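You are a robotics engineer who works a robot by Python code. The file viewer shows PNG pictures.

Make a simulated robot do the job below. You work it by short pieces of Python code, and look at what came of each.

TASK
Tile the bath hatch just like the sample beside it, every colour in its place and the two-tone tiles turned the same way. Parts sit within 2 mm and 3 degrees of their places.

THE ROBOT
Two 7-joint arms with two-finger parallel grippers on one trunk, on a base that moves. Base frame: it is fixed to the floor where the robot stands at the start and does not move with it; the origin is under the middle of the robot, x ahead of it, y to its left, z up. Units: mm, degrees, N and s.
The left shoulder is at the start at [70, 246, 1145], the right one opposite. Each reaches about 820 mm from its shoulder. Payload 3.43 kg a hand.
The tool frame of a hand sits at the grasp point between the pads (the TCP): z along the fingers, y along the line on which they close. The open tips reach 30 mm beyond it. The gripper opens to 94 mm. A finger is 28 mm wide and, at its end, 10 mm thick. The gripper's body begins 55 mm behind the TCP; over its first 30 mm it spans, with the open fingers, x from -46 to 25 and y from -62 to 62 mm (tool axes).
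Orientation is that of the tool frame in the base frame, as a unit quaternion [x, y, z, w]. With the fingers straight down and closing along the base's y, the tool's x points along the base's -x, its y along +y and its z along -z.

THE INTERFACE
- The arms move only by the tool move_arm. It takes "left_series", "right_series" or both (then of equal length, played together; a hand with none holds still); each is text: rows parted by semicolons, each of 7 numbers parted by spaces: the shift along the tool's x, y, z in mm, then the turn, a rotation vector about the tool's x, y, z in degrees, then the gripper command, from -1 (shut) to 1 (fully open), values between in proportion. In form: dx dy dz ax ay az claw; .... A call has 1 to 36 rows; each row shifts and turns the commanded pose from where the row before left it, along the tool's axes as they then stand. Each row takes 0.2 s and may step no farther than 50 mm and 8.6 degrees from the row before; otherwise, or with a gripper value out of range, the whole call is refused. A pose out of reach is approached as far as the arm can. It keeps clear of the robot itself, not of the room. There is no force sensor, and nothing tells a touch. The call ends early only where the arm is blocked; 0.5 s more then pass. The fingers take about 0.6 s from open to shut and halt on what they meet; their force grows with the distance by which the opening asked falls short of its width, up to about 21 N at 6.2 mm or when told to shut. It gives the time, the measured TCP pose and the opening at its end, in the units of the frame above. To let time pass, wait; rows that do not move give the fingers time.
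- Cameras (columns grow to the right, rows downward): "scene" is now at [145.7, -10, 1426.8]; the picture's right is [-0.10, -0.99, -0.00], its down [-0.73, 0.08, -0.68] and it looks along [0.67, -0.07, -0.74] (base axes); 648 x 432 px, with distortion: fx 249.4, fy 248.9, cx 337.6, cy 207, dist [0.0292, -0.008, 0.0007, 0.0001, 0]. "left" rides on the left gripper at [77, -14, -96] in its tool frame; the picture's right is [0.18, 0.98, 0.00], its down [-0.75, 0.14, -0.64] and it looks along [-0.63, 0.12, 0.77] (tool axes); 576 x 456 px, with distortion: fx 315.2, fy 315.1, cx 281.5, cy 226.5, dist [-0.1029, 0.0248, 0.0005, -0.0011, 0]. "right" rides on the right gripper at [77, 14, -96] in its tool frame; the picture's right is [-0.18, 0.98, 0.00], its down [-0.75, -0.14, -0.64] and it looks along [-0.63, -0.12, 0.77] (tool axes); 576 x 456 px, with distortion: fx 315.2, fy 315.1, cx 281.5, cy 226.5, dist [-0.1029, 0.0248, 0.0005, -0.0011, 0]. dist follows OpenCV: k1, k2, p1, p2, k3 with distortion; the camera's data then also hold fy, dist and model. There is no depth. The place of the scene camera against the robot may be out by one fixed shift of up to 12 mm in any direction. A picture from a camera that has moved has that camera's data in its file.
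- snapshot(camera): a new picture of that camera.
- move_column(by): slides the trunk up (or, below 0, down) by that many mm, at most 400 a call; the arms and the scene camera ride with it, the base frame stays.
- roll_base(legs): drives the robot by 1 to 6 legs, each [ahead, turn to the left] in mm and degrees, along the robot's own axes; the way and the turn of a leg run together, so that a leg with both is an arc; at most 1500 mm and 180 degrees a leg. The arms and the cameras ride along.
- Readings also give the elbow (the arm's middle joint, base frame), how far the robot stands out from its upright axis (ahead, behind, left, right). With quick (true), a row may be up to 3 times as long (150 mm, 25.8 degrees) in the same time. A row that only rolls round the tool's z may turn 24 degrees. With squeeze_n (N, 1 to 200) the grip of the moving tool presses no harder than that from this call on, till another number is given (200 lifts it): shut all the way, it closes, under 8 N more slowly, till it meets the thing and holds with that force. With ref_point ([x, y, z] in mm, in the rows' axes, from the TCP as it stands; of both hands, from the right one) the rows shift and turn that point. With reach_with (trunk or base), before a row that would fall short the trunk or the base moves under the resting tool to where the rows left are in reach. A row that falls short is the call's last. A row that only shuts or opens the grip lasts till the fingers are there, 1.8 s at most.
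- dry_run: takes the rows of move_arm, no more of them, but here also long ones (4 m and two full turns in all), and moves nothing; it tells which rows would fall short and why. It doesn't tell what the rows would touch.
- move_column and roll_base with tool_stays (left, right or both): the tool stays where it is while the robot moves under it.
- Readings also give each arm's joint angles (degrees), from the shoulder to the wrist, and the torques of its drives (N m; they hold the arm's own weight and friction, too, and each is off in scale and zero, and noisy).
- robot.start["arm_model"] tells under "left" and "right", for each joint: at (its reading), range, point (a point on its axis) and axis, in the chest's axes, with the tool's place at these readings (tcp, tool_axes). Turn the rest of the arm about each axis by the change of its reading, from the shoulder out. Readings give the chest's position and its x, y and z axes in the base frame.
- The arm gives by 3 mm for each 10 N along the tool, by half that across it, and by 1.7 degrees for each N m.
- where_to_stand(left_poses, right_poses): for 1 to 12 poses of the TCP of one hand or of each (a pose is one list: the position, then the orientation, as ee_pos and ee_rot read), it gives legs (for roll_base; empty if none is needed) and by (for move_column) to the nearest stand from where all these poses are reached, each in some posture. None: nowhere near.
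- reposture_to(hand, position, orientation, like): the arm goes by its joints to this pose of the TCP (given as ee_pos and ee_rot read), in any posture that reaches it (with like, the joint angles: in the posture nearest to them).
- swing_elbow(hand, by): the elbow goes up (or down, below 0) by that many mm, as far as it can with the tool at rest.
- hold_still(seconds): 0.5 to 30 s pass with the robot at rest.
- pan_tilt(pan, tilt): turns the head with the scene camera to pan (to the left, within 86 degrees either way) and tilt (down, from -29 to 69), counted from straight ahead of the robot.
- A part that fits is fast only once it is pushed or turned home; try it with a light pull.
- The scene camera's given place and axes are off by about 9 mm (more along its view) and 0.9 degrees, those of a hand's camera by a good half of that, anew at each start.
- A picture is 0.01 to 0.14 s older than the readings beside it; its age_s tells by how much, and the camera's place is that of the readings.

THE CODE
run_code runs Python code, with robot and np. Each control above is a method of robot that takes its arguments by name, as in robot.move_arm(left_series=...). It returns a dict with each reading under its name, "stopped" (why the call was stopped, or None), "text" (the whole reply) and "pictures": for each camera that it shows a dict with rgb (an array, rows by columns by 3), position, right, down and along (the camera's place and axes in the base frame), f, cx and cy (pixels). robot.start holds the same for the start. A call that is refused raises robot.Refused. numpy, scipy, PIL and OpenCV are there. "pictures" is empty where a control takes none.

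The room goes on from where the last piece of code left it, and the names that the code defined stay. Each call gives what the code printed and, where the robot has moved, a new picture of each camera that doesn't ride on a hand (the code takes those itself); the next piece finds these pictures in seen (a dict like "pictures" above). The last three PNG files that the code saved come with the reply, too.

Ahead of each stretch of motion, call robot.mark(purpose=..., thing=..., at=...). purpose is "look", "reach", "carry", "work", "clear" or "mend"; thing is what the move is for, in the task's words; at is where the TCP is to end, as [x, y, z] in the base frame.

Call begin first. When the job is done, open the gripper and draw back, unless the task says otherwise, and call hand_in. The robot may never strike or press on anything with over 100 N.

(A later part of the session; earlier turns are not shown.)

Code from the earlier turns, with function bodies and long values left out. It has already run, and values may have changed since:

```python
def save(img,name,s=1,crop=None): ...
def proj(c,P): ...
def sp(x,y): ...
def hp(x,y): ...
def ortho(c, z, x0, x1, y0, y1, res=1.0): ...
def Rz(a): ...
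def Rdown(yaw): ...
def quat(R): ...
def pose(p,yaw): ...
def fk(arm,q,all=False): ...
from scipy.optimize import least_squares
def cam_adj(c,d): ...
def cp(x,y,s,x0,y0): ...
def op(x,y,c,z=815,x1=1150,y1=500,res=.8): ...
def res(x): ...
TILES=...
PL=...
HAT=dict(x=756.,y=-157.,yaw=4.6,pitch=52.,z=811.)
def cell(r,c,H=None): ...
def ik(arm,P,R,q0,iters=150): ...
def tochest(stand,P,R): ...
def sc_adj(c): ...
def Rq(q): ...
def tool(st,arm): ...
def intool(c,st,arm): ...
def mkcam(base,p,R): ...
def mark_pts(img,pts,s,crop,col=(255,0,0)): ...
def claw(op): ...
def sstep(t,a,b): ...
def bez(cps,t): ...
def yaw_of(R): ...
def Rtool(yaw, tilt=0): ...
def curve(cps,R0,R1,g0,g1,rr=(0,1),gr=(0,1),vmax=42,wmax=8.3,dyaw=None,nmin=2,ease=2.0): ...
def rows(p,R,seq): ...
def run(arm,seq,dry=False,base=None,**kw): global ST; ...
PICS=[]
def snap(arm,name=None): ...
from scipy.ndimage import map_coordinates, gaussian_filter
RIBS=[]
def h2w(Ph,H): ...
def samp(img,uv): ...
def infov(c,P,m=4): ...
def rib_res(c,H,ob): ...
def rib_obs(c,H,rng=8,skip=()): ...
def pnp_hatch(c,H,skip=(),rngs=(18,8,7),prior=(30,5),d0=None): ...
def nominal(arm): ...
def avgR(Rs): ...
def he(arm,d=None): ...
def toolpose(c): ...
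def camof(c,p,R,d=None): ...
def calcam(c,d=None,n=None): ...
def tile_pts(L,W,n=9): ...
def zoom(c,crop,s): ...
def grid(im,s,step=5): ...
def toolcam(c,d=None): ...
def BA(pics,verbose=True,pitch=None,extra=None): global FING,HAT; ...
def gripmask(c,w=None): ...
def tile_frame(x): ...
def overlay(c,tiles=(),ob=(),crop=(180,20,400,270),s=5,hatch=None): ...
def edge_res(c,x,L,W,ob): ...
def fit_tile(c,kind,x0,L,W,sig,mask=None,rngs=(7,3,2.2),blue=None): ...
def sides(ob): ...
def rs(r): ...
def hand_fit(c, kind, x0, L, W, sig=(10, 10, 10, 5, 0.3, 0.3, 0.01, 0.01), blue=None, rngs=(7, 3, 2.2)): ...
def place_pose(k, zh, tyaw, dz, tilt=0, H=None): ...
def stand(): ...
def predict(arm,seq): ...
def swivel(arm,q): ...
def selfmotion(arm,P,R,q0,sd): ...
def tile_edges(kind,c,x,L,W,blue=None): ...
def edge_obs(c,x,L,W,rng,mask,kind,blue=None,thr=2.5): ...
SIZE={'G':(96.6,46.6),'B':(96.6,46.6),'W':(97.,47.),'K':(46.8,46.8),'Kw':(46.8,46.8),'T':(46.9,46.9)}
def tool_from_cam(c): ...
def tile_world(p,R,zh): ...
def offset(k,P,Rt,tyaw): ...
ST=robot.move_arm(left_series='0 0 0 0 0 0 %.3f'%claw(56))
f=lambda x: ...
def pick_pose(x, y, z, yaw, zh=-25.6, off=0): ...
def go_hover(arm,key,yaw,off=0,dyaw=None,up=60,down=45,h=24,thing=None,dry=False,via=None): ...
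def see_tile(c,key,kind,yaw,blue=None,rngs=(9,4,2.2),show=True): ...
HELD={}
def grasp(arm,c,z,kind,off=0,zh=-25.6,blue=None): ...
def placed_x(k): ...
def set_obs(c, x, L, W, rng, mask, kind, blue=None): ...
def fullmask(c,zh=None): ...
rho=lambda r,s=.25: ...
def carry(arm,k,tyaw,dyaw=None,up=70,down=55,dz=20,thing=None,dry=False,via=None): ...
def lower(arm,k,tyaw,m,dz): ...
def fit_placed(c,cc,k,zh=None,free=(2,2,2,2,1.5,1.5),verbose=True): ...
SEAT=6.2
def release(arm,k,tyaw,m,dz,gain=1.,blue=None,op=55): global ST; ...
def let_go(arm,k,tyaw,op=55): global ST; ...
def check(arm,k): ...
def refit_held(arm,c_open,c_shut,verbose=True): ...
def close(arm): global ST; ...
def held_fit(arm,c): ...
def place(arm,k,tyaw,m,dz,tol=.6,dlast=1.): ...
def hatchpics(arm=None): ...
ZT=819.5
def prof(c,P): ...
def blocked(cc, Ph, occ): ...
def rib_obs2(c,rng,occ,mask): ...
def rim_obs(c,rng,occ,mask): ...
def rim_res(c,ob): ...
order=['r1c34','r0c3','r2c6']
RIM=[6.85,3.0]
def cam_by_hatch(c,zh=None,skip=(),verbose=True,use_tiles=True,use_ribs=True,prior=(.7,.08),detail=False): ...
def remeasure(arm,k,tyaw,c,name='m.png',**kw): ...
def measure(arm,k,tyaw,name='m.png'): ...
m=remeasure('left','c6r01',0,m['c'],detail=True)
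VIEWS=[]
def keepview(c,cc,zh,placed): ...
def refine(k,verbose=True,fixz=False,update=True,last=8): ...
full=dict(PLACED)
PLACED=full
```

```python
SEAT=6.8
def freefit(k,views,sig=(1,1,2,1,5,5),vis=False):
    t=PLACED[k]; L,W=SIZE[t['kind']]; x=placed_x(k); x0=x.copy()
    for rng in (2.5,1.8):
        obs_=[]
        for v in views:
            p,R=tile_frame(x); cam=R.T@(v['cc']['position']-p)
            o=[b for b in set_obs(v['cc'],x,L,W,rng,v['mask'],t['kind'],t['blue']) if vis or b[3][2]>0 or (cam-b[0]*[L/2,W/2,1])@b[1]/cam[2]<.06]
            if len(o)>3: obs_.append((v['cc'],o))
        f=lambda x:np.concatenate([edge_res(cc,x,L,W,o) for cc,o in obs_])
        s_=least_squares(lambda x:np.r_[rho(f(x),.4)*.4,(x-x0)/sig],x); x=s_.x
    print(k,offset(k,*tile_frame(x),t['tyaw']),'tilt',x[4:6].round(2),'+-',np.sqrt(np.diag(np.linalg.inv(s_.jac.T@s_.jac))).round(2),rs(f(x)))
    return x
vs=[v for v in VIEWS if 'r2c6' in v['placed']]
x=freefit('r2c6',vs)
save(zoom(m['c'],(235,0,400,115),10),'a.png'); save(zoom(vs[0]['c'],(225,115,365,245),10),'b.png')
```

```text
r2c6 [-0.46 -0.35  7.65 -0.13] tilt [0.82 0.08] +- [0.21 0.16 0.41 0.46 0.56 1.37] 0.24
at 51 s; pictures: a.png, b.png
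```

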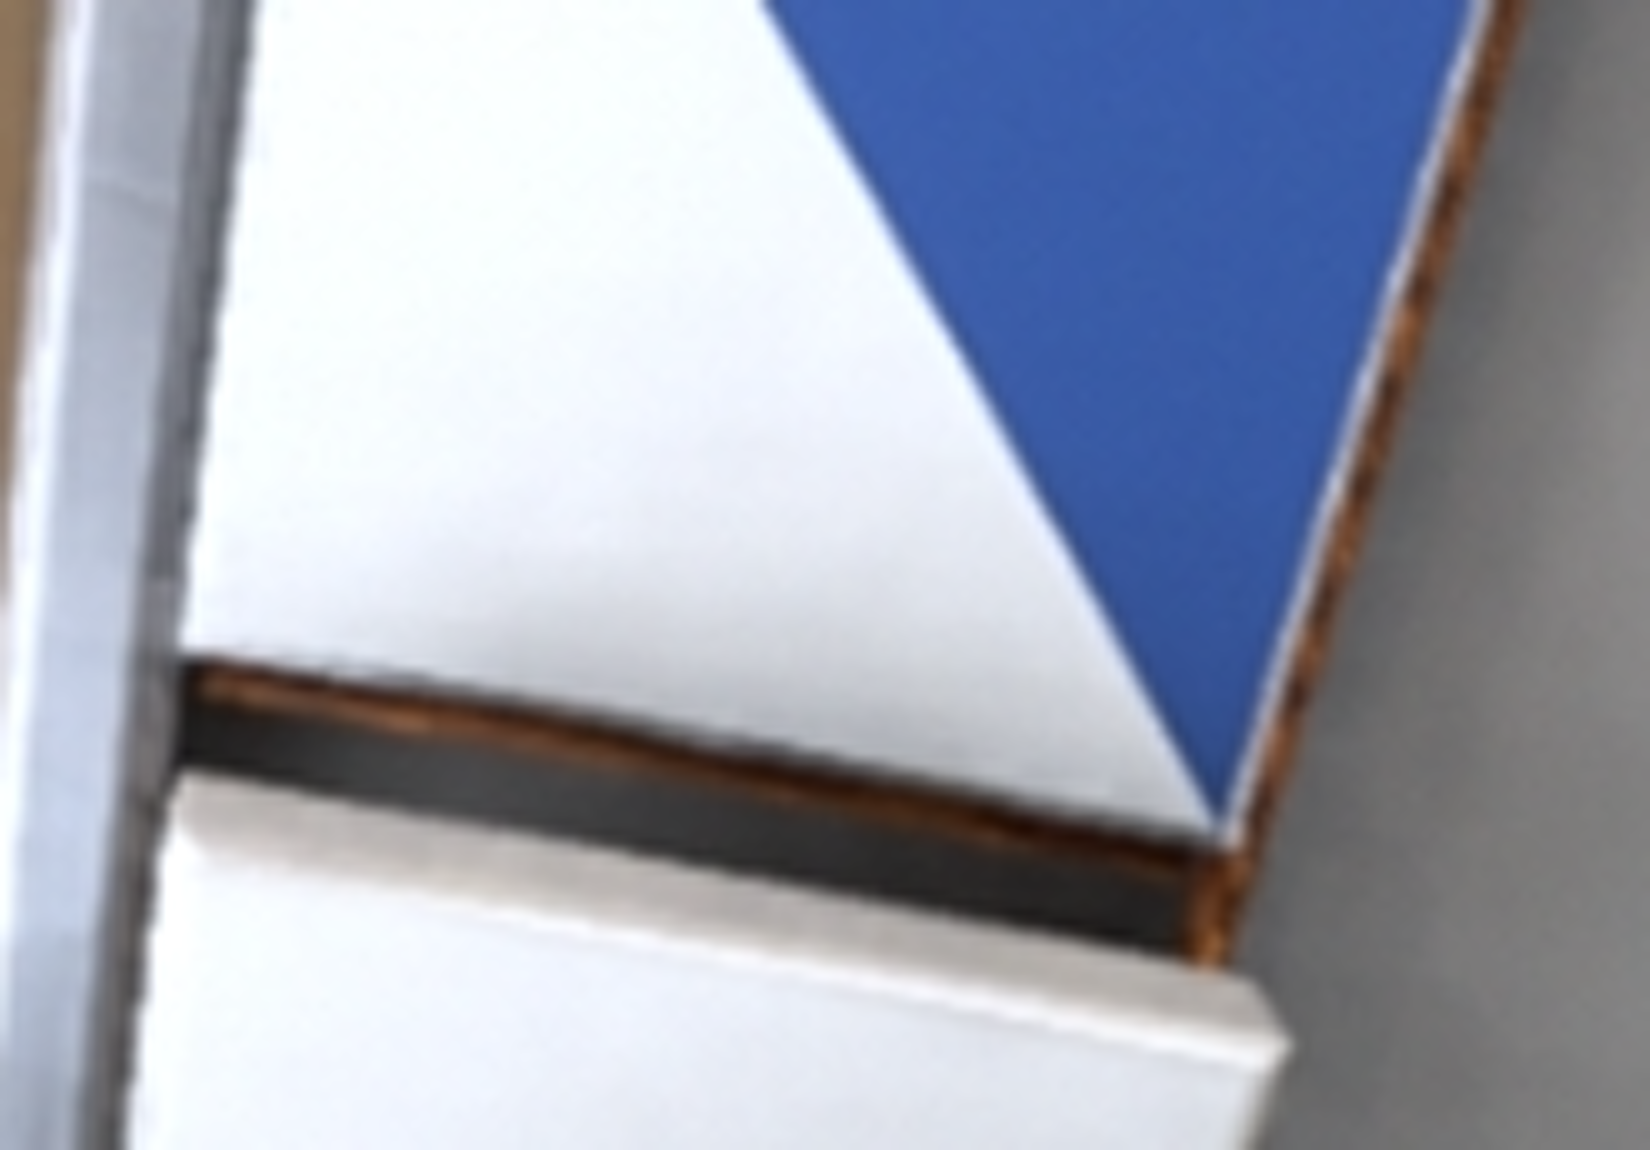

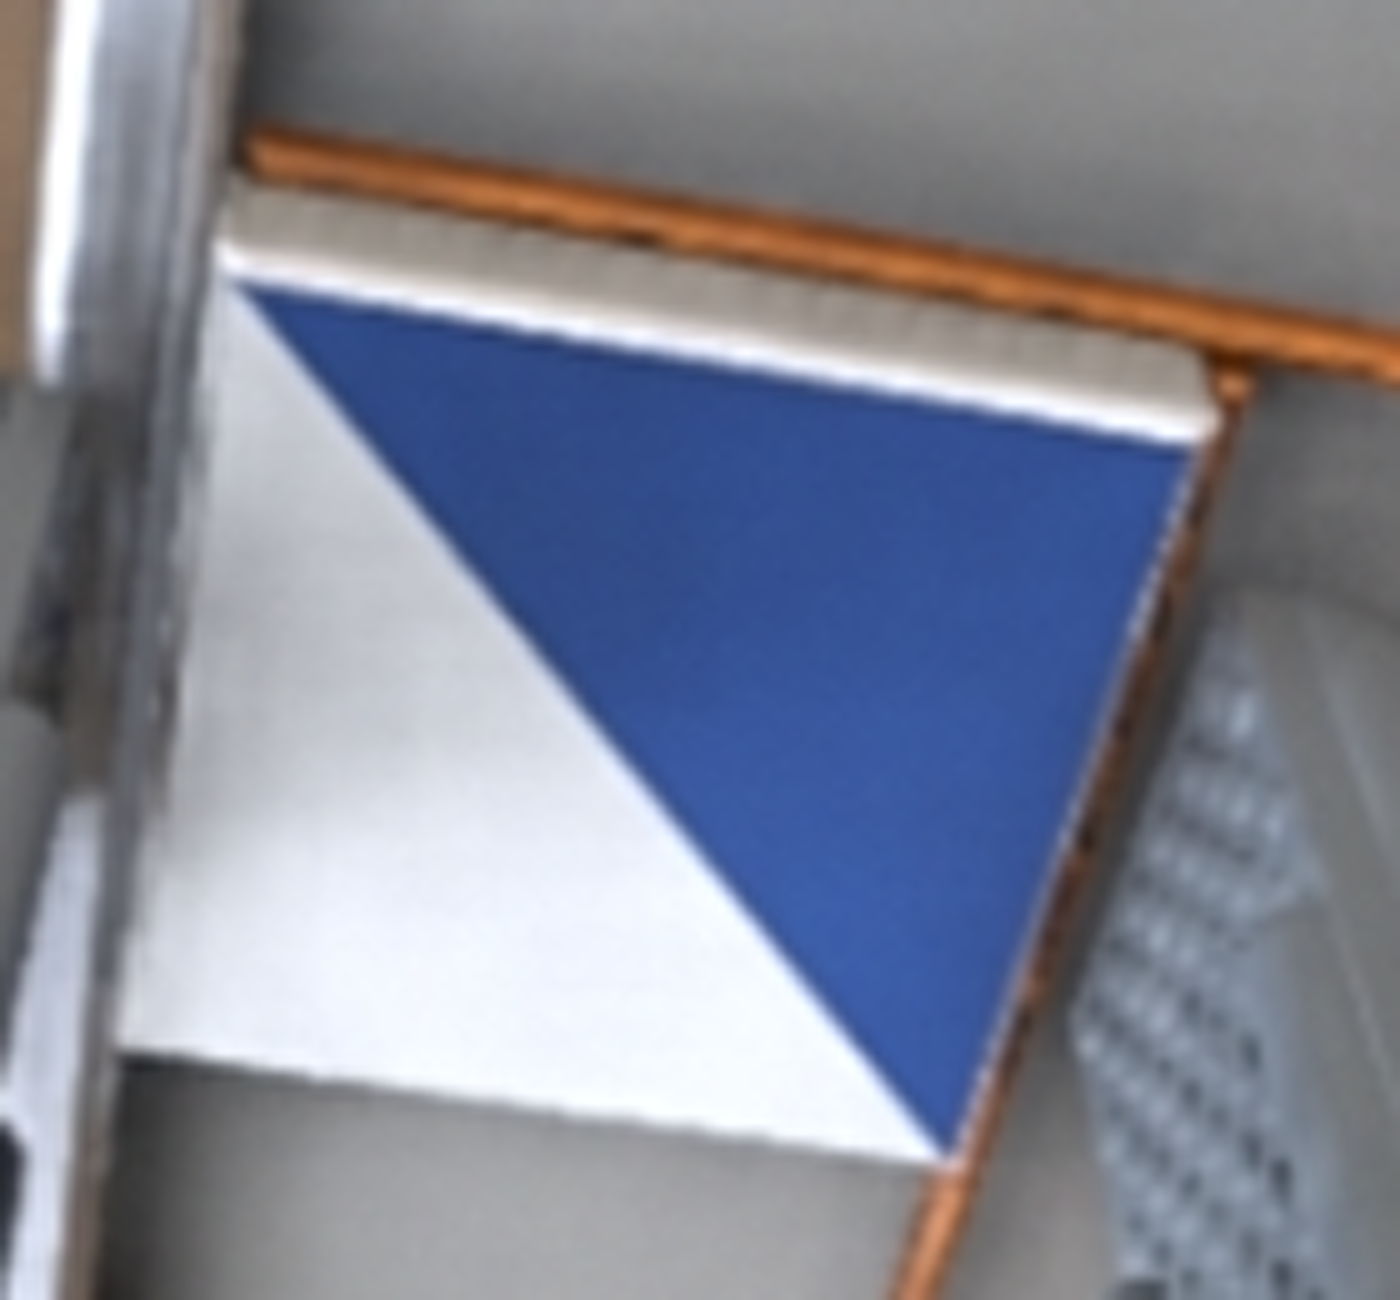

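```python
for k in PLACED: PLACED[k]['e'][2]=SEAT; refine(k,fixz=True)
TIP={'rib':3.0,'rim':5.8,'tile':9.3}
def remeasure(arm,k,tyaw,c,name='m.png',**kw):
    z,ob,r_,ch=held_fit(arm,c); z=z.copy(); z[4:6]=0
    cc=cam_by_hatch(c,z,**kw); p,R=tool_from_cam(cc); e=offset(k,*tile_world(p,R,z),tyaw); keepview(c,cc,z,PLACED)
    print(' OFFSET',e,'lean',np.degrees(R[:2,2]).round(2),'tips',round(p[2]-30-HAT['z'],2))
    save(overlay(ch,[z],ob+c['ob']+c['tob'],(60,0,540,290),2.5),name)
    return dict(c=c,z=z,p=p,R=R,e=e,res=rs(r_),n=sides(ob))
def check(arm,k):
    c=snap(arm,'released '+k); t=PLACED[k]; L,W=SIZE[t['kind']]
    cc=cam_by_hatch(c,skip=(k,)); p,R=tool_from_cam(cc); print(' tips',round(p[2]-30-HAT['z'],2),'opening',ST[arm+'_opening'])
    keepview(c,cc,None,PLACED)
    o=fit_placed(c,cc,k,free=(2,2,1,2,1,1)); refine(k,fixz=True)
    save(overlay(cc,[np.r_[placed_x(k),L,W]],[],(170,40,430,280),4),'rel.png')
    return c
def place(arm,k,tyaw,m,over,tol=.7):
    dz=max(SEAT+.6,TIP[over]+30+m['z'][2]); m=lower(arm,k,tyaw,m,dz)
    half=HELD[arm]['z'][6]/2
    err=lambda m:np.abs(m['e'][:2]).max()+np.radians(abs(m['e'][3]))*half*.5
    if err(m)>tol or m['e'][2]>dz+1.5:
        m=release(arm,k,tyaw,m,max(dz,m['e'][2]-1.5) if m['e'][2]>dz+.5 else m['e'][2],gain=1)
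    if err(m)<tol+.3: let_go(arm,k,tyaw); return None
    print('NOT RELEASED'); return m
m=place('left','c6r01',0,m,'rim')
```

```text
refined r1c34 [ 0.12  0.18  6.8  -0.26] views 4 res 0.49
 refined r0c3 [-0.26 -0.21  6.8   0.03] views 1 res 0.21
 refined r2c6 [-0.05 -0.22  6.8  -0.08] views 2 res 0.62
left 4 rows; at [ 817.5 -295.1  860. ] err [-0.6 -0.6 -0.9] [-0.22 -0.24  0.02] open 45.8 stopped None q [99.4, 106.0, 77.5, 122.8, -60.0, -107.3, 121.2] t 52.7
 in hand moved [ 0.16 -0.19 -0.   -0.04] 0.13 [8, 9, 9, 6]
 hatch fit [0.16 0.38 0.33 0.   0.   0.02] ribs 28/0.12 rim 7/0.13 tiles 27/0.49
 OFFSET [-0.79 -0.04  9.37  0.04] lean [ 0.18 -0.08] tips 5.73
left 2 rows; at [ 819.  -295.8  859. ] err [ 0.9 -1.3 -1.9] [-0.01  0.34 -0.09] open 45.8 stopped None q [99.4, 105.7, 77.4, 122.1, -59.5, -107.3, 120.8] t 53.2
 in hand moved [ 0.17 -0.18 -0.   -0.08] 0.14 [8, 9, 9, 6]
 hatch fit [-0.27  0.53  0.19 -0.03  0.04 -0.03] ribs 28/0.19 rim 7/0.09 tiles 26/0.43
 OFFSET [ 0.14 -0.54  8.67 -0.05] lean [-0.32  0.05] tips 5.02
 hatch fit [ 0.03  0.53  0.22 -0.01  0.04 -0.02] ribs 27/0.11 rim 11/0.13 tiles 34/0.55
 tips 4.96 opening 55.2
 placed c6r01 [ 0.47 -0.67  6.26 -0.21] tilt [-0.18 -0.05] 0.11 [8, 9, 14, 9]
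 refined c6r01 [ 0.07 -0.67  6.8  -0.14] views 1 res 0.34
at 54 s; pictures: scene, m2.png, rel.png
```

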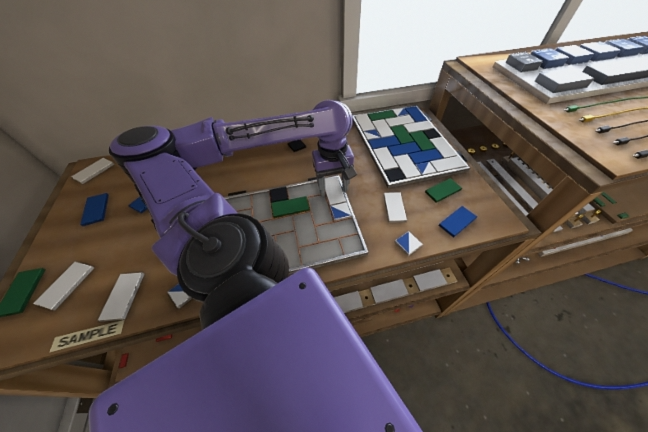

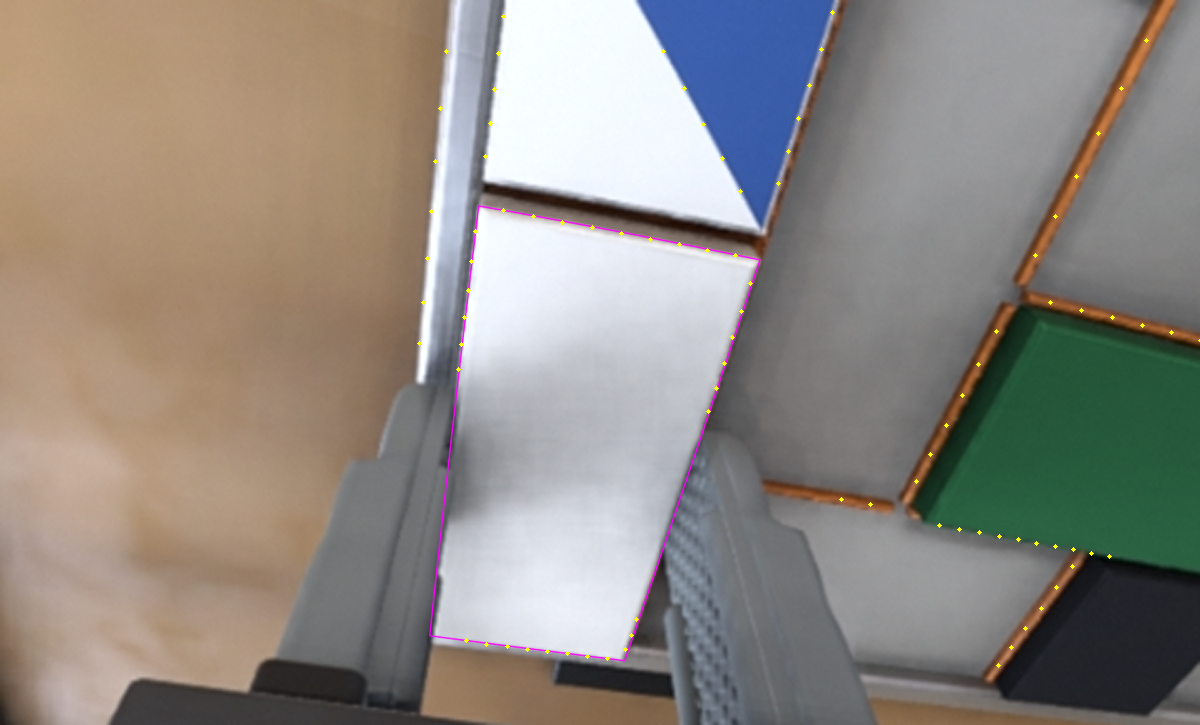

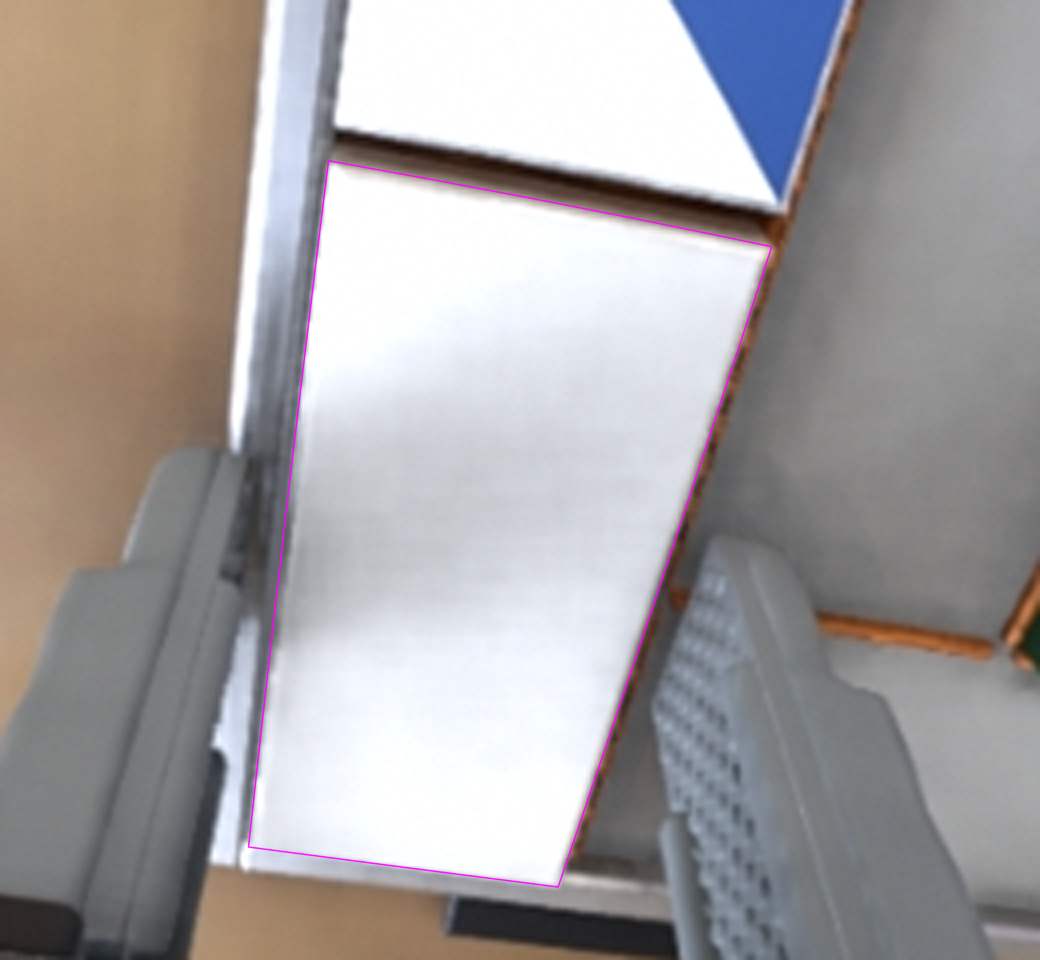

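```python
SEAT=6.5; TIP={'rib':3.0,'rim':5.6,'tile':9.2}
for k in PLACED: PLACED[k]['e'][2]=SEAT; refine(k,fixz=True,verbose=False)
def pick(arm,key,kind,yaw,thing,off=0,zh=-26.8,blue=None,**kw):
    c=go_hover(arm,key,yaw,off=off,thing=thing,**kw)
    if c is None: return False
    z,ob,r_=see_tile(c,key,kind,yaw,blue=blue)
    if rs(r_)>.45 or min(sides(ob))<5: print('POOR FIT'); return False
    return grasp(arm,c,z,kind,off=off,zh=zh,blue=blue)
ok=pick('left','W6','W',-57.4,'far white tile by the window',zh=-27); print(ok)
if ok: m=carry('left','r0c45',-90,thing='white tile to its place in the hatch')
```

```text
left 11 rows; at [1079.3 -341.9  870.7] err [-1.   2.   1.6] [ 0.3  -0.17  0.27] open 64.1 stopped None q [93.5, 64.9, 79.1, 36.4, -50.2, -104.7, 13.1] t 56.8
 elbow [793.3, -167.6, 1077.8]
 tile [1079.86 -343.91  819.58  -55.9    -0.     -0.     96.87   46.53] 0.15 [9, 9, 19, 19] z by size 819.65
left 4 rows; at [1079.7 -344.8  848. ] err [-0.2 -0.9  1.4] [ 0.15 -0.21 -0.3 ] open 59.8 stopped None q [90.4, 63.3, 78.2, 33.9, -49.4, -100.9, 11.3] t 58.1
 open [  0.01   0.06 -28.24   0.2   -0.29  -0.1   96.85  46.55] 0.2 [9, 9, 19, 19]
 depth by size -28.09 by bench -28.35 -> held [  0.36  -0.   -28.22   0.17  -0.    -0.    97.69  46.77] 0.19 [8, 9, 9, 6]
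 opening 45.8
True
left 10 rows; at [ 837.4 -216.3  874.6] err [-0.2  1.3  1.2] [0.16 0.01 0.  ] open 45.8 stopped None q [102.6, 120.7, 79.5, 124.7, -56.6, -115.5, 22.9] t 61.4
 elbow [702.6, 87.8, 1041.1]
 in hand moved [0.42 0.17 0.   0.24] 0.46 [1, 9, 9, 6]
 hatch fit [ 0.38 -0.51 -0.23 -0.03 -0.04 -0.01] ribs 27/0.08 rim 7/0.45 tiles 60/1.25
 OFFSET [ 0.09  0.26 20.61 -0.03] lean [0.03 0.13] tips 18.83
at 61 s; pictures: scene, hover.png, grip.png, m.png
```

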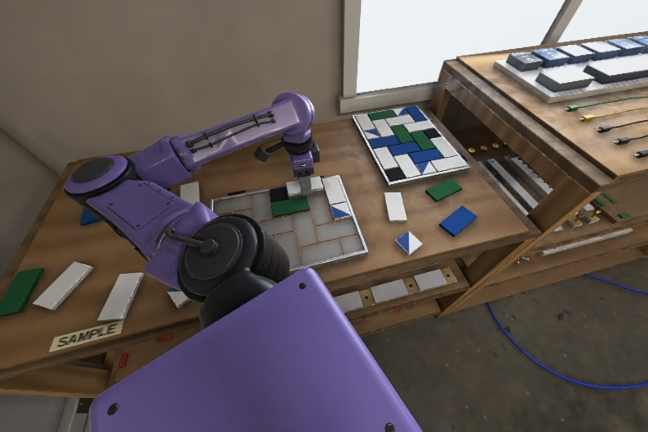

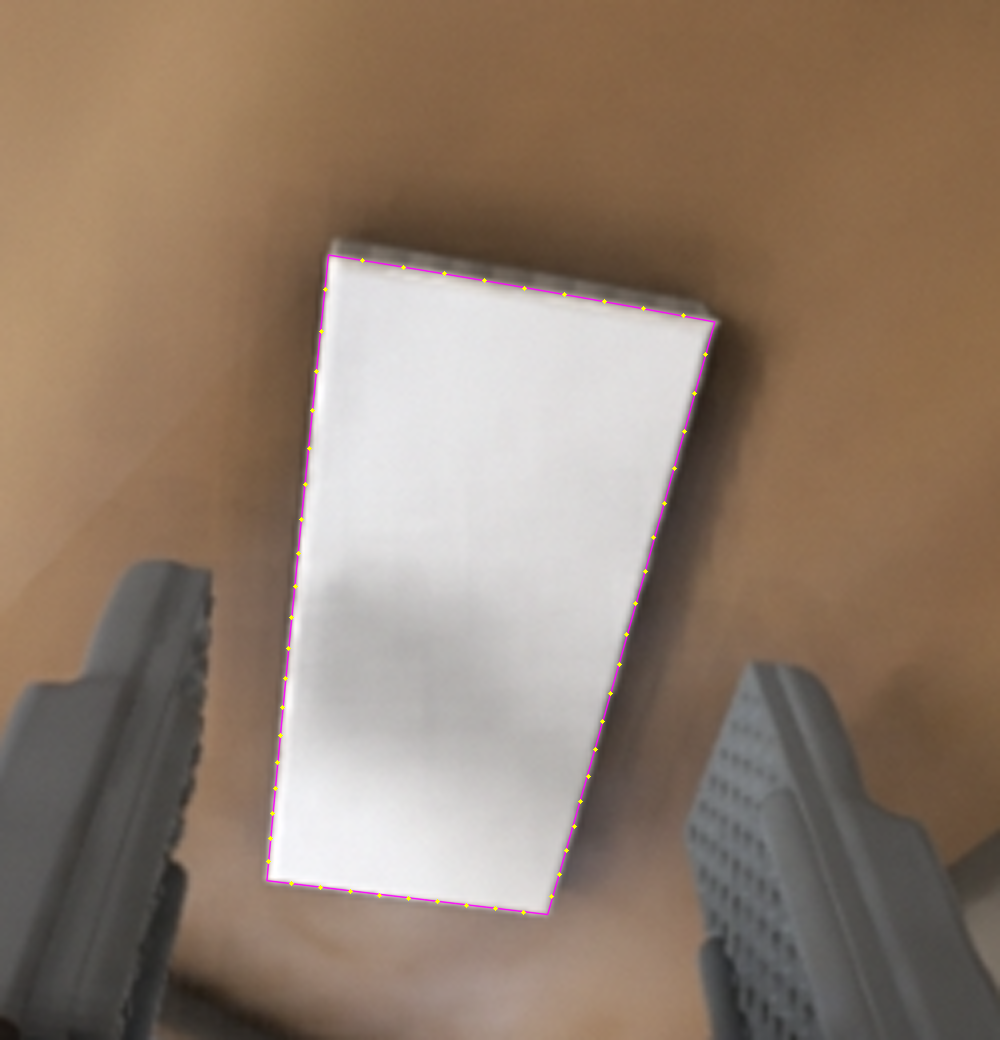

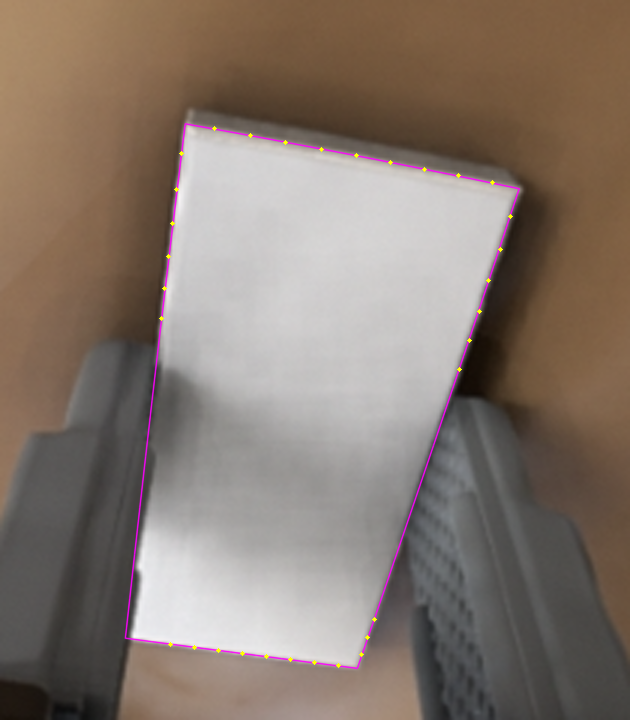

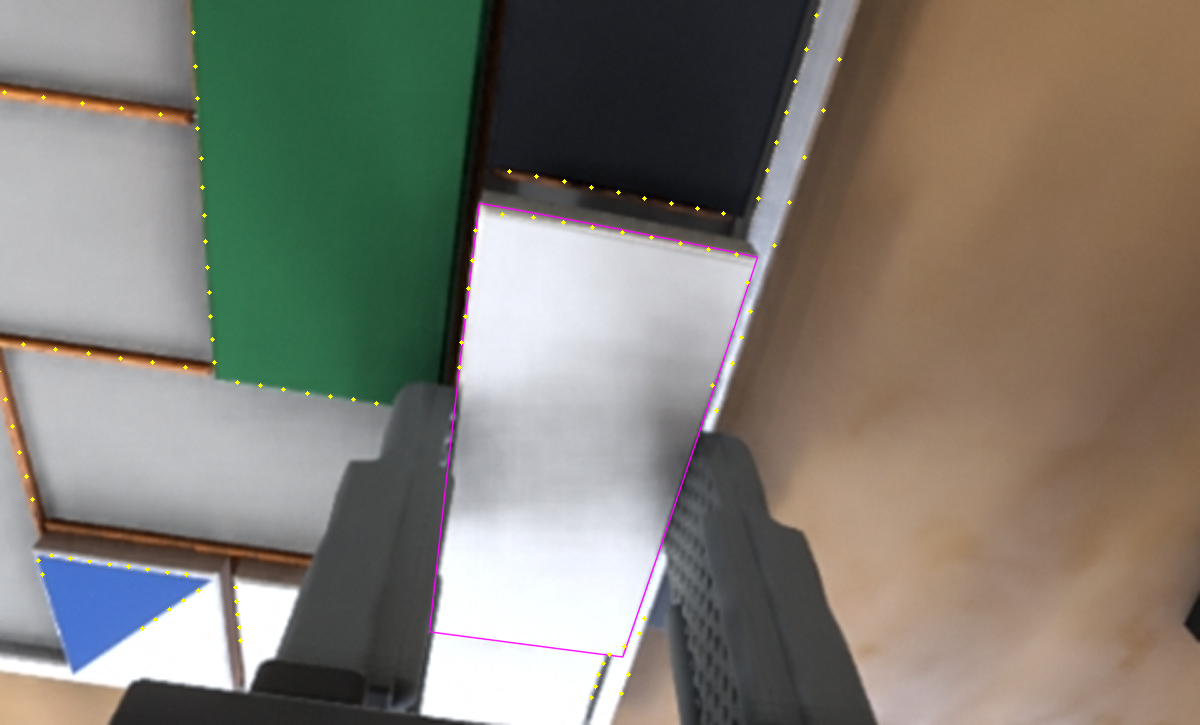

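```python
def refit_held(arm,c_open,c_shut,verbose=True):
    h=HELD[arm]; kind=h['kind']; L,W=SIZE[kind]
    z1,ob,r_,ch=hand_fit(c_open,kind,np.r_[h['open'][:4],0,0],L,W,sig=(10,10,3,5,.05,.05,.01,.01),blue=h['blue'],rngs=(3,2))
    zr=ZT-np.mean([toolpose(c)[0][2] for c in (c_open,c_shut)]); zz=.5*(z1[2]+zr)+.3
    x0=np.r_[z1[0],.15,zz,0,0,0]
    z2,ob,r_,ch=hand_fit(c_shut,kind,x0,L,W,sig=(10,.1,.2,.2,.02,.01,.04,.1),blue=h['blue'],rngs=(3,2,2))
    if verbose: print(' depth open',z1[2].round(2),'by bench',zr.round(2),'-> held',z2.round(2),rs(r_),sides(ob))
    h['z']=z2; h['pic']=c_shut
    return z2,ob,r_,ch
_set_obs=set_obs
def set_obs(c,x,L,W,rng,mask,kind,blue=None):
    o=_set_obs(c,x,L,W,rng,mask,kind,blue)
    if kind=='K':
        p,R=tile_frame(x); cam=R.T@(c['position']-p); o=[b for b in o if (cam-b[0]*[L/2,W/2,1])@b[1]/cam[2]<-.5]
    return o
refit_held('left',PICS[-3],PICS[-2])
m=remeasure('left','r0c45',-90,m['c'],detail=True)
```

```text
depth open -28.09 by bench -28.35 -> held [ -0.25  -0.12 -27.34   0.14  -0.01  -0.    96.89  46.57] 0.23 [8, 9, 9, 6]
 in hand moved [0.39 0.26 0.   0.2 ] 0.46 [1, 9, 9, 6]
 hatch fit [ 0.49 -0.47 -0.07 -0.02 -0.04 -0.01] ribs 27/0.10 rim 7/0.71 tiles 43/1.27
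    r1c34 [([0.0, -1.0], -0.73), ([1.0, 0.0], 0.1)]
    r2c6 [([-1.0, 0.0], -1.33), ([0.0, 1.0], 0.92), ([0.7, -0.7], -0.27)]
    c6r01 [([-1.0, 0.0], -0.95), ([1.0, 0.0], 0.92)]
 OFFSET [ 0.08  0.93 21.62 -0.05] lean [0.03 0.14] tips 18.97
at 61 s; pictures: m.png
```

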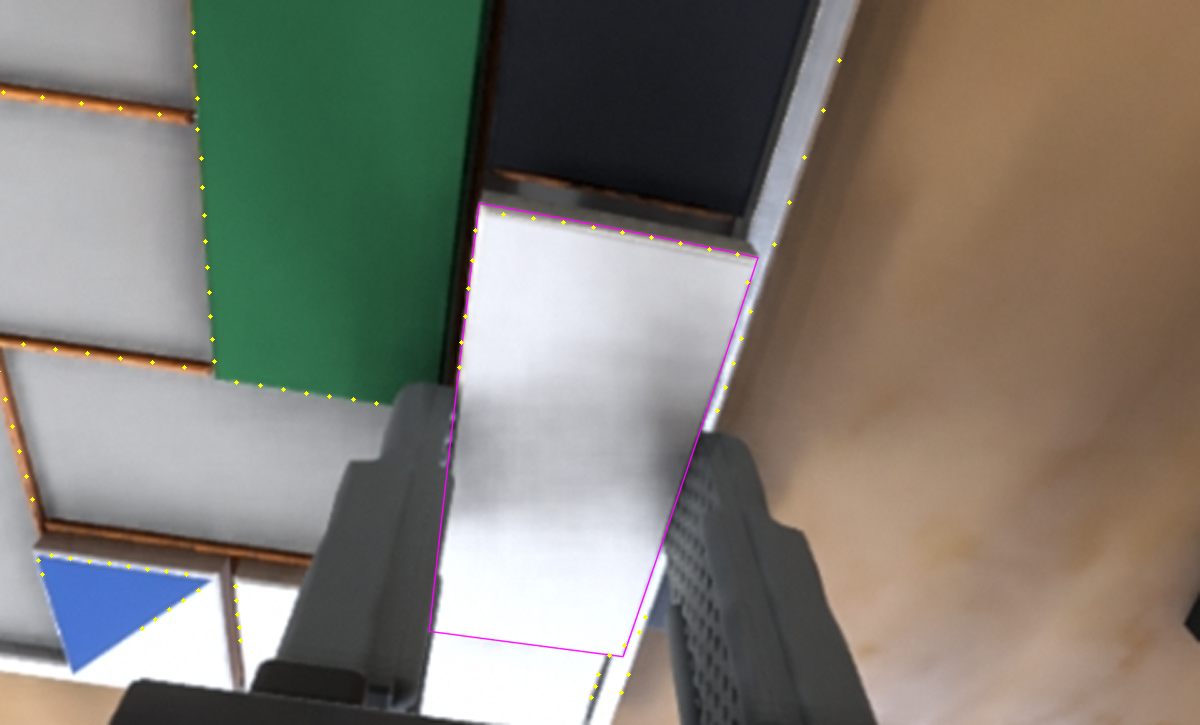

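```python
def multifit(k,vis=True,sig=(1,1,2,1,.01,.01,1,1),maxd=200):
    t=PLACED[k]; x0=np.r_[placed_x(k),SIZE[t['kind']]]; x=x0.copy()
    views=[v for v in VIEWS if k in v['placed'] and np.hypot(*(x[:2]-v['cc']['position'][:2]))<maxd]
    for rng in (2.5,1.8):
        obs_=[]
        for v in views:
            p,R=tile_frame(x); cam=R.T@(v['cc']['position']-p); L,W=x[6:8]
            o=[b for b in set_obs(v['cc'],x,L,W,rng,v['mask'],t['kind'],t['blue']) if (vis and t['kind']=='W') or b[3][2]>0 or (cam-b[0]*[L/2,W/2,1])@b[1]/cam[2]<.06]
            if len(o)>3: obs_.append((v['cc'],o,v['c']['name']))
        f=lambda x:np.concatenate([edge_res(cc,x[:6],x[6],x[7],o) for cc,o,_ in obs_])
        s_=least_squares(lambda x:np.r_[rho(f(x),.4)*.4,(x-x0)/sig],x); x=s_.x
    print(k,offset(k,*tile_frame(x),t['tyaw']),'size',x[6:].round(2),'+-',np.sqrt(np.diag(np.linalg.inv(s_.jac.T@s_.jac))).round(2),rs(f(x)))
    for cc,o,nm in obs_:
        rr=edge_res(cc,x[:6],x[6],x[7],o); ns=sorted({tuple(np.round(b[1][:2],1)) for b in o})
        print('   ',nm,[([float(u) for u in n],round(float(np.median([v for v,b in zip(rr,o) if tuple(np.round(b[1][:2],1))==n])),2)) for n in ns])
for k in ('r1c34','r2c6','c6r01'): multifit(k)
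```

```text
r1c34 [ 0.07  0.25  7.32 -0.27] size [95.66 46.13] +- [0.07 0.05 0.29 0.1  0.01 0.01 0.25 0.23] 0.23
    released r1c34 [([0.0, -1.0], -0.48), ([0.0, 1.0], 0.26), ([1.0, 0.0], 0.0)]
    over r0c3 [([-1.0, 0.0], -0.04), ([0.0, 1.0], 0.28), ([1.0, 0.0], 0.33)]
    over r0c3 [([-1.0, 0.0], 0.15), ([0.0, 1.0], 0.0), ([1.0, 0.0], -0.02)]
    over r0c3 [([-1.0, 0.0], -0.03), ([0.0, 1.0], 0.04), ([1.0, 0.0], 0.05)]
    released r0c3 [([-1.0, 0.0], -0.03), ([0.0, 1.0], -0.05), ([1.0, 0.0], -0.01)]
    over c6r01 [([0.0, 1.0], -0.21)]
    over c6r01 [([0.0, 1.0], -0.14)]
    over c6r01 [([0.0, 1.0], -0.15)]
    released c6r01 [([0.0, 1.0], -0.24)]
    over r0c45 [([0.0, -1.0], 0.32), ([1.0, 0.0], -0.22)]
r2c6 [-0.23 -0.33  7.38 -0.09] size [46.39 46.76] +- [0.1  0.07 0.2  0.23 0.01 0.01 0.2  0.13] 0.21
    released r2c6 [([-1.0, 0.0], -0.19), ([0.0, -1.0], 2.24), ([0.0, 1.0], 0.08), ([0.7, -0.7], -0.11), ([1.0, 0.0], 0.13)]
    over c6r01 [([0.0, -1.0], 0.04), ([0.0, 1.0], -0.27), ([0.7, -0.7], -0.06), ([1.0, 0.0], 1.28)]
    over c6r01 [([0.0, -1.0], 0.13), ([0.0, 1.0], -0.09), ([0.7, -0.7], -0.2)]
    over c6r01 [([0.0, -1.0], 0.01), ([0.0, 1.0], -0.07), ([0.7, -0.7], -0.39)]
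    released c6r01 [([0.0, -1.0], 0.0), ([0.0, 1.0], -0.14), ([0.7, -0.7], -0.36), ([1.0, 0.0], -0.16)]
    over r0c45 [([-1.0, 0.0], -0.47), ([0.0, 1.0], 0.16), ([0.7, -0.7], 0.12)]
c6r01 [-0.24 -0.8   7.49 -0.13] size [96.22 46.06] +- [0.18 0.14 0.31 0.22 0.01 0.01 0.3  0.24] 0.15
    released c6r01 [([-1.0, 0.0], 0.09), ([0.0, -1.0], -0.01), ([0.0, 1.0], 0.01), ([1.0, 0.0], 0.02)]
    over r0c45 [([-1.0, 0.0], -0.06), ([0.0, 1.0], 0.18), ([1.0, 0.0], 0.13)]
at 61 s; pictures: none, as the robot has not moved
```

```python
SEAT=7.35; ZT=820.4; TIP={'rib':3.0,'rim':5.6,'tile':9.0}
SIZE={'G':(95.8,46.15),'B':(95.8,46.15),'W':(96.2,46.2),'K':(46.4,46.4),'T':(46.35,46.35)}
for k in PLACED: PLACED[k]['e'][2]=SEAT; refine(k,fixz=True)
refit_held('left',PICS[-3],PICS[-2])
def held_fit(arm,c):
    h=HELD[arm]; z0=h['z'].copy(); L,W=z0[6:8]
    z,ob,r_,ch=hand_fit(c,h['kind'],z0[:6],L,W,sig=(.3,.1,.02,.15,.02,.02,.1,.1),blue=h['blue'],rngs=(2.2,1.6))
    d=(z-z0)[:4]; print(' in hand moved',d.round(2),rs(r_),sides(ob),'SLIP?' if np.abs(d).max()>.6 else '')
    return z0,ob,r_,ch
m=remeasure('left','r0c45',-90,m['c'],detail=True)
m=place('left','r0c45',-90,m,'tile')
```

```text
refined r1c34 [ 0.24  0.16  7.35 -0.39] views 5 res 0.16
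 refined r0c3 [-0.46 -0.    7.35  0.02] views 1 res 0.29
 refined r2c6 [-0.22 -0.32  7.35 -0.17] views 6 res 0.46
 refined c6r01 [-0.21 -0.72  7.35 -0.07] views 2 res 0.2
 depth open -27.15 by bench -27.45 -> held [ -0.82  -0.21 -26.45   0.17  -0.01  -0.    96.24  46.24] 0.24 [8, 9, 9, 6]
 in hand moved [0.39 0.25 0.   0.2 ] 0.44 [1, 9, 9, 6] 
 hatch fit [ 0.38 -0.46 -0.06 -0.03 -0.02 -0.01] ribs 27/0.10 rim 7/0.71 tiles 43/0.20
    r1c34 [([0.0, -1.0], -0.03), ([1.0, 0.0], 0.02)]
    r2c6 [([-1.0, 0.0], -0.66), ([0.0, 1.0], 0.02), ([0.7, -0.7], 0.19)]
    c6r01 [([-1.0, 0.0], -0.24), ([1.0, 0.0], 0.13)]
 OFFSET [-0.07  1.51 22.55 -0.01] lean [0.05 0.14] tips 19.0
left 3 rows; at [ 838.8 -219.8  863.3] err [ 0.9 -1.  -0.8] [0.16 0.01 0.01] open 45.8 stopped None q [102.9, 120.4, 77.6, 124.5, -58.8, -113.4, 22.0] t 62.5
 in hand moved [ 0.39 -0.06 -0.    0.2 ] 0.29 [0, 9, 7, 6] 
 hatch fit [-0.03  0.12  0.61  0.01 -0.02  0.01] ribs 21/0.10 rim 10/0.68 tiles 36/0.26
 OFFSET [ 0.09 -0.43 12.63  0.02] lean [0.03 0.15] tips 9.08
 hatch fit [ 0.1   0.17  0.31 -0.   -0.05  0.03] ribs 21/0.11 rim 10/0.52 tiles 30/0.63
 tips 8.75 opening 55.1
 placed r0c45 [ 0.26 -0.86  7.27  0.07] tilt [ 0.   -0.45] 0.19 [9, 9, 19, 9]
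 refined r0c45 [ 0.18 -0.6   7.35 -0.02] views 1 res 0.28
at 63 s; pictures: scene, m.png, m2.png, rel.png
```

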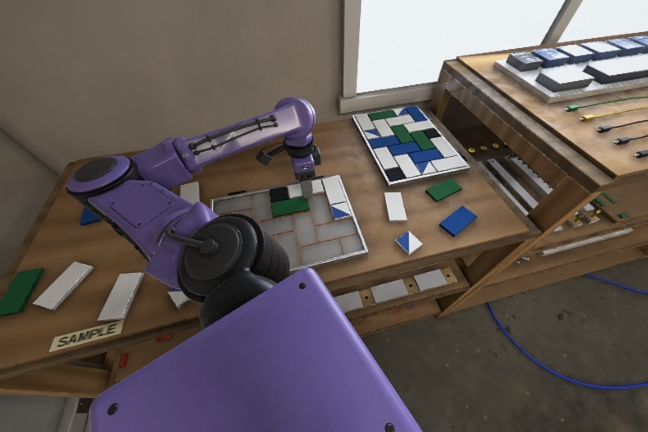

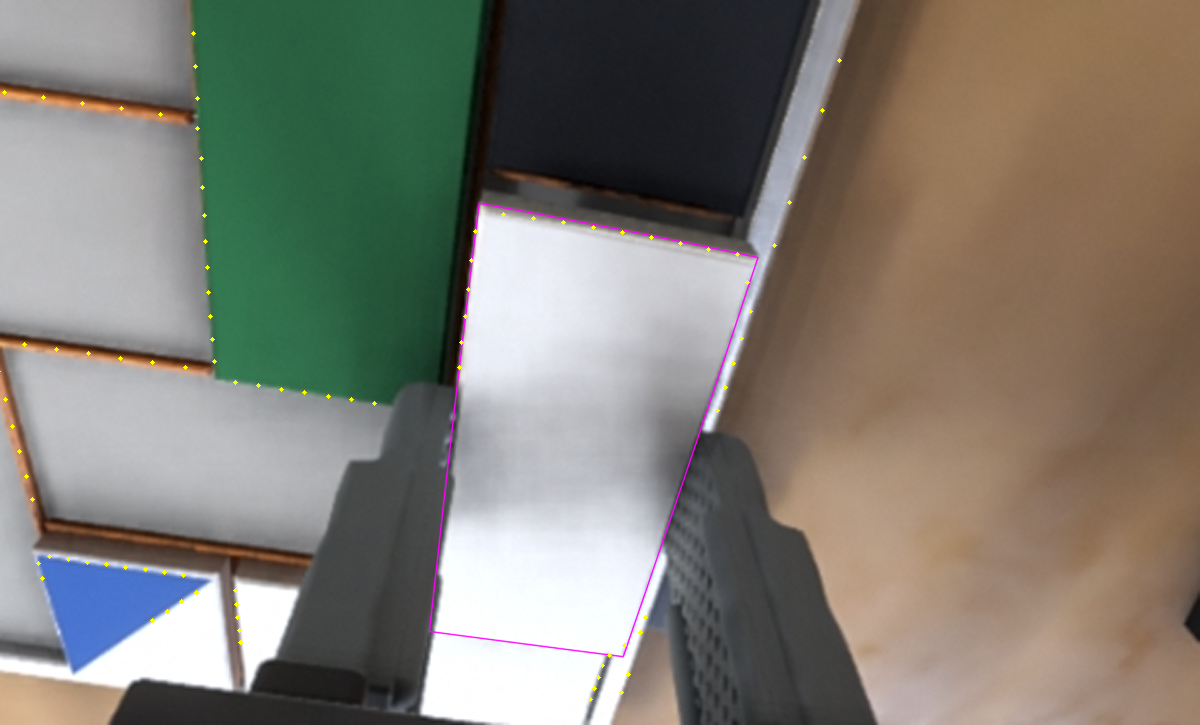

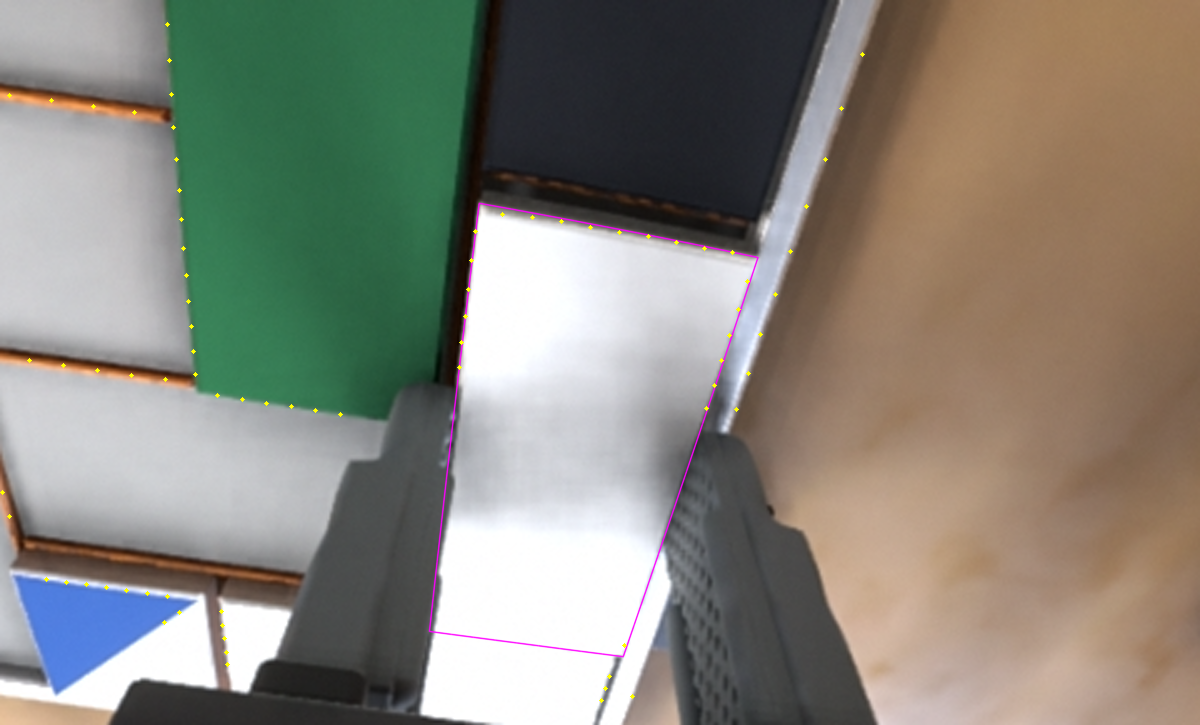

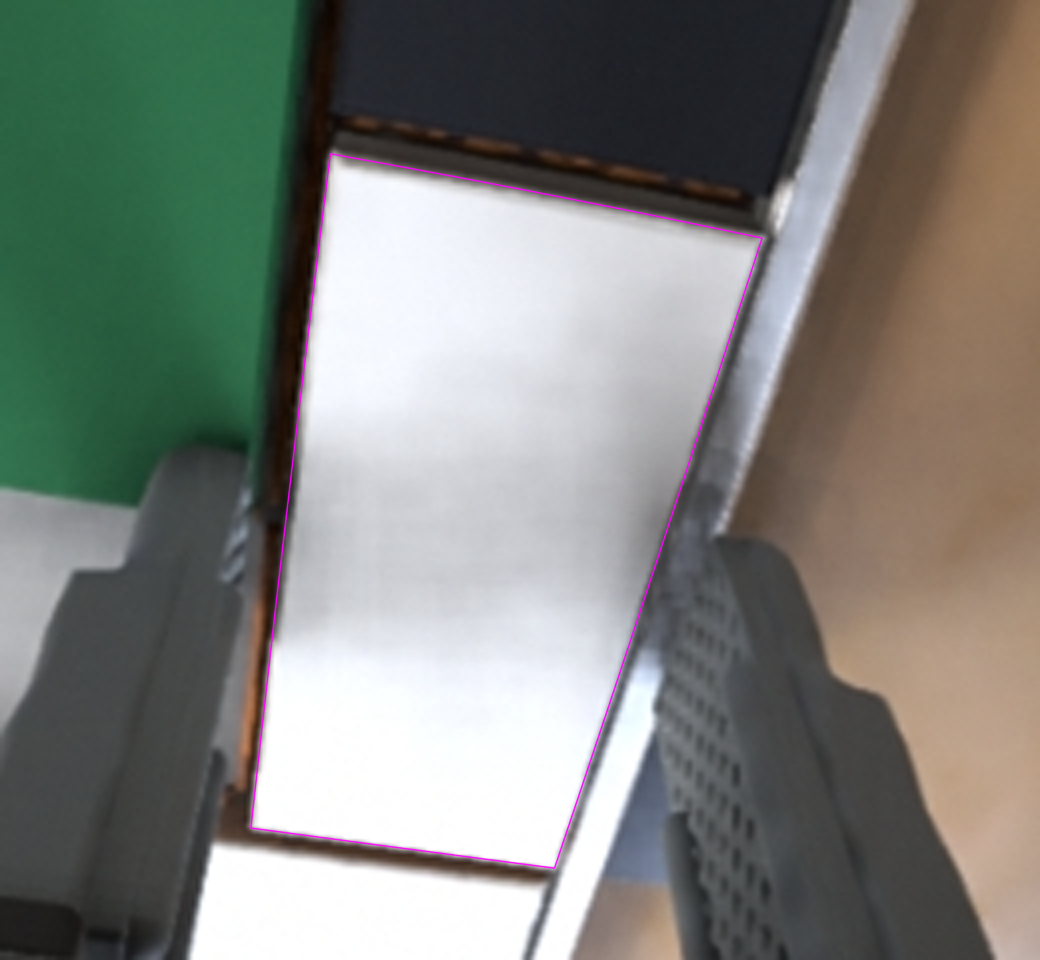

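```python
def see_tile(c,key,kind,yaw,blue=None,rngs=(9,4,2.2),show=True):
    cc=calcam(c); x,y,_=TILES[key]; L,W=SIZE[kind]
    z,ob,r_=fit_tile(cc,kind,[x,y,ZT,yaw,0,0],L,W,[30,30,.12,10,.01,.01,.04,.04],gripmask(c),rngs,blue)
    z2,ob2,r2=fit_tile(cc,kind,z[:6],L,W,[30,30,10,10,.01,.01,.01,.01],gripmask(c),(2.2,),blue)
    print(' tile',z.round(2),rs(r_),sides(ob),'z by size',z2[2].round(2))
    if show: save(overlay(cc,[z],ob,(130,0,450,290),2),'hover.png')
    return z,ob,r_
ok=pick('left','K2','K',-68.4,'second black tile',zh=-26.2); print(ok)
def simlegs(st,legs):
    x,y,h=st; tr=[]
    for a,t in legs:
        for i in range(50):
            h+=t/100; x+=a/50*np.cos(np.radians(h)); y+=a/50*np.sin(np.radians(h)); h+=t/100; tr.append((x,y,h))
    return np.array(tr)
def benchgap(tr): return ((510+(464-tr[:,1])*.073)-tr[:,0])*.9973
b0=ST['robot x, y, heading']
s_=least_squares(lambda v:simlegs(b0,[[-50,v[0]],[v[1],0],[-50,-v[0]]])[-1,:2]-[229,154],[-22,-220]); legsA=[[-50,round(s_.x[0],1)],[round(s_.x[1],1),0],[-50,round(-s_.x[0],1)]]
tr=simlegs(b0,legsA); print(legsA,tr[-1],benchgap(tr).min(),benchgap(tr)[[0,-1]])
```

```text
left 9 rows; at [1052.6 -209.2  870. ] err [-1.7  1.   0. ] [-0.03  0.16  0.16] open 62.9 stopped None q [101.1, 93.7, 77.2, 67.0, -55.9, -107.1, 5.3] t 65.6
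 elbow [774.9, -21.1, 1071.3]
 tile [1056.54 -211.4   820.22  -67.97    0.     -0.     46.35   46.38] 0.14 [9, 9, 9, 9] z by size 819.69
left 4 rows; at [1058.7 -211.4  845.6] err [ 2.2  0.  -0.8] [ 0.16  0.03 -0.01] open 59.9 stopped None q [99.3, 92.3, 74.2, 64.9, -56.3, -101.3, 2.2] t 66.8
 open [ -0.07  -0.81 -25.84  -0.04   0.16  -0.    46.4   46.4 ] 0.09 [9, 9, 9, 9]
 depth open -25.91 by bench -24.8 -> held [  0.18   0.11 -25.32  -0.03   0.     0.    46.37  46.42] 0.14 [8, 9, 0, 1]
 opening 45.8
True
[[-50, np.float64(-23.6)], [np.float64(-217.7), 0], [-50, np.float64(23.6)]] [228.79671293 153.94707208 -66.        ] 295.8228379767966 [303.82401407 303.0167905 ]
at 67 s; pictures: scene, hover.png, grip.png
```

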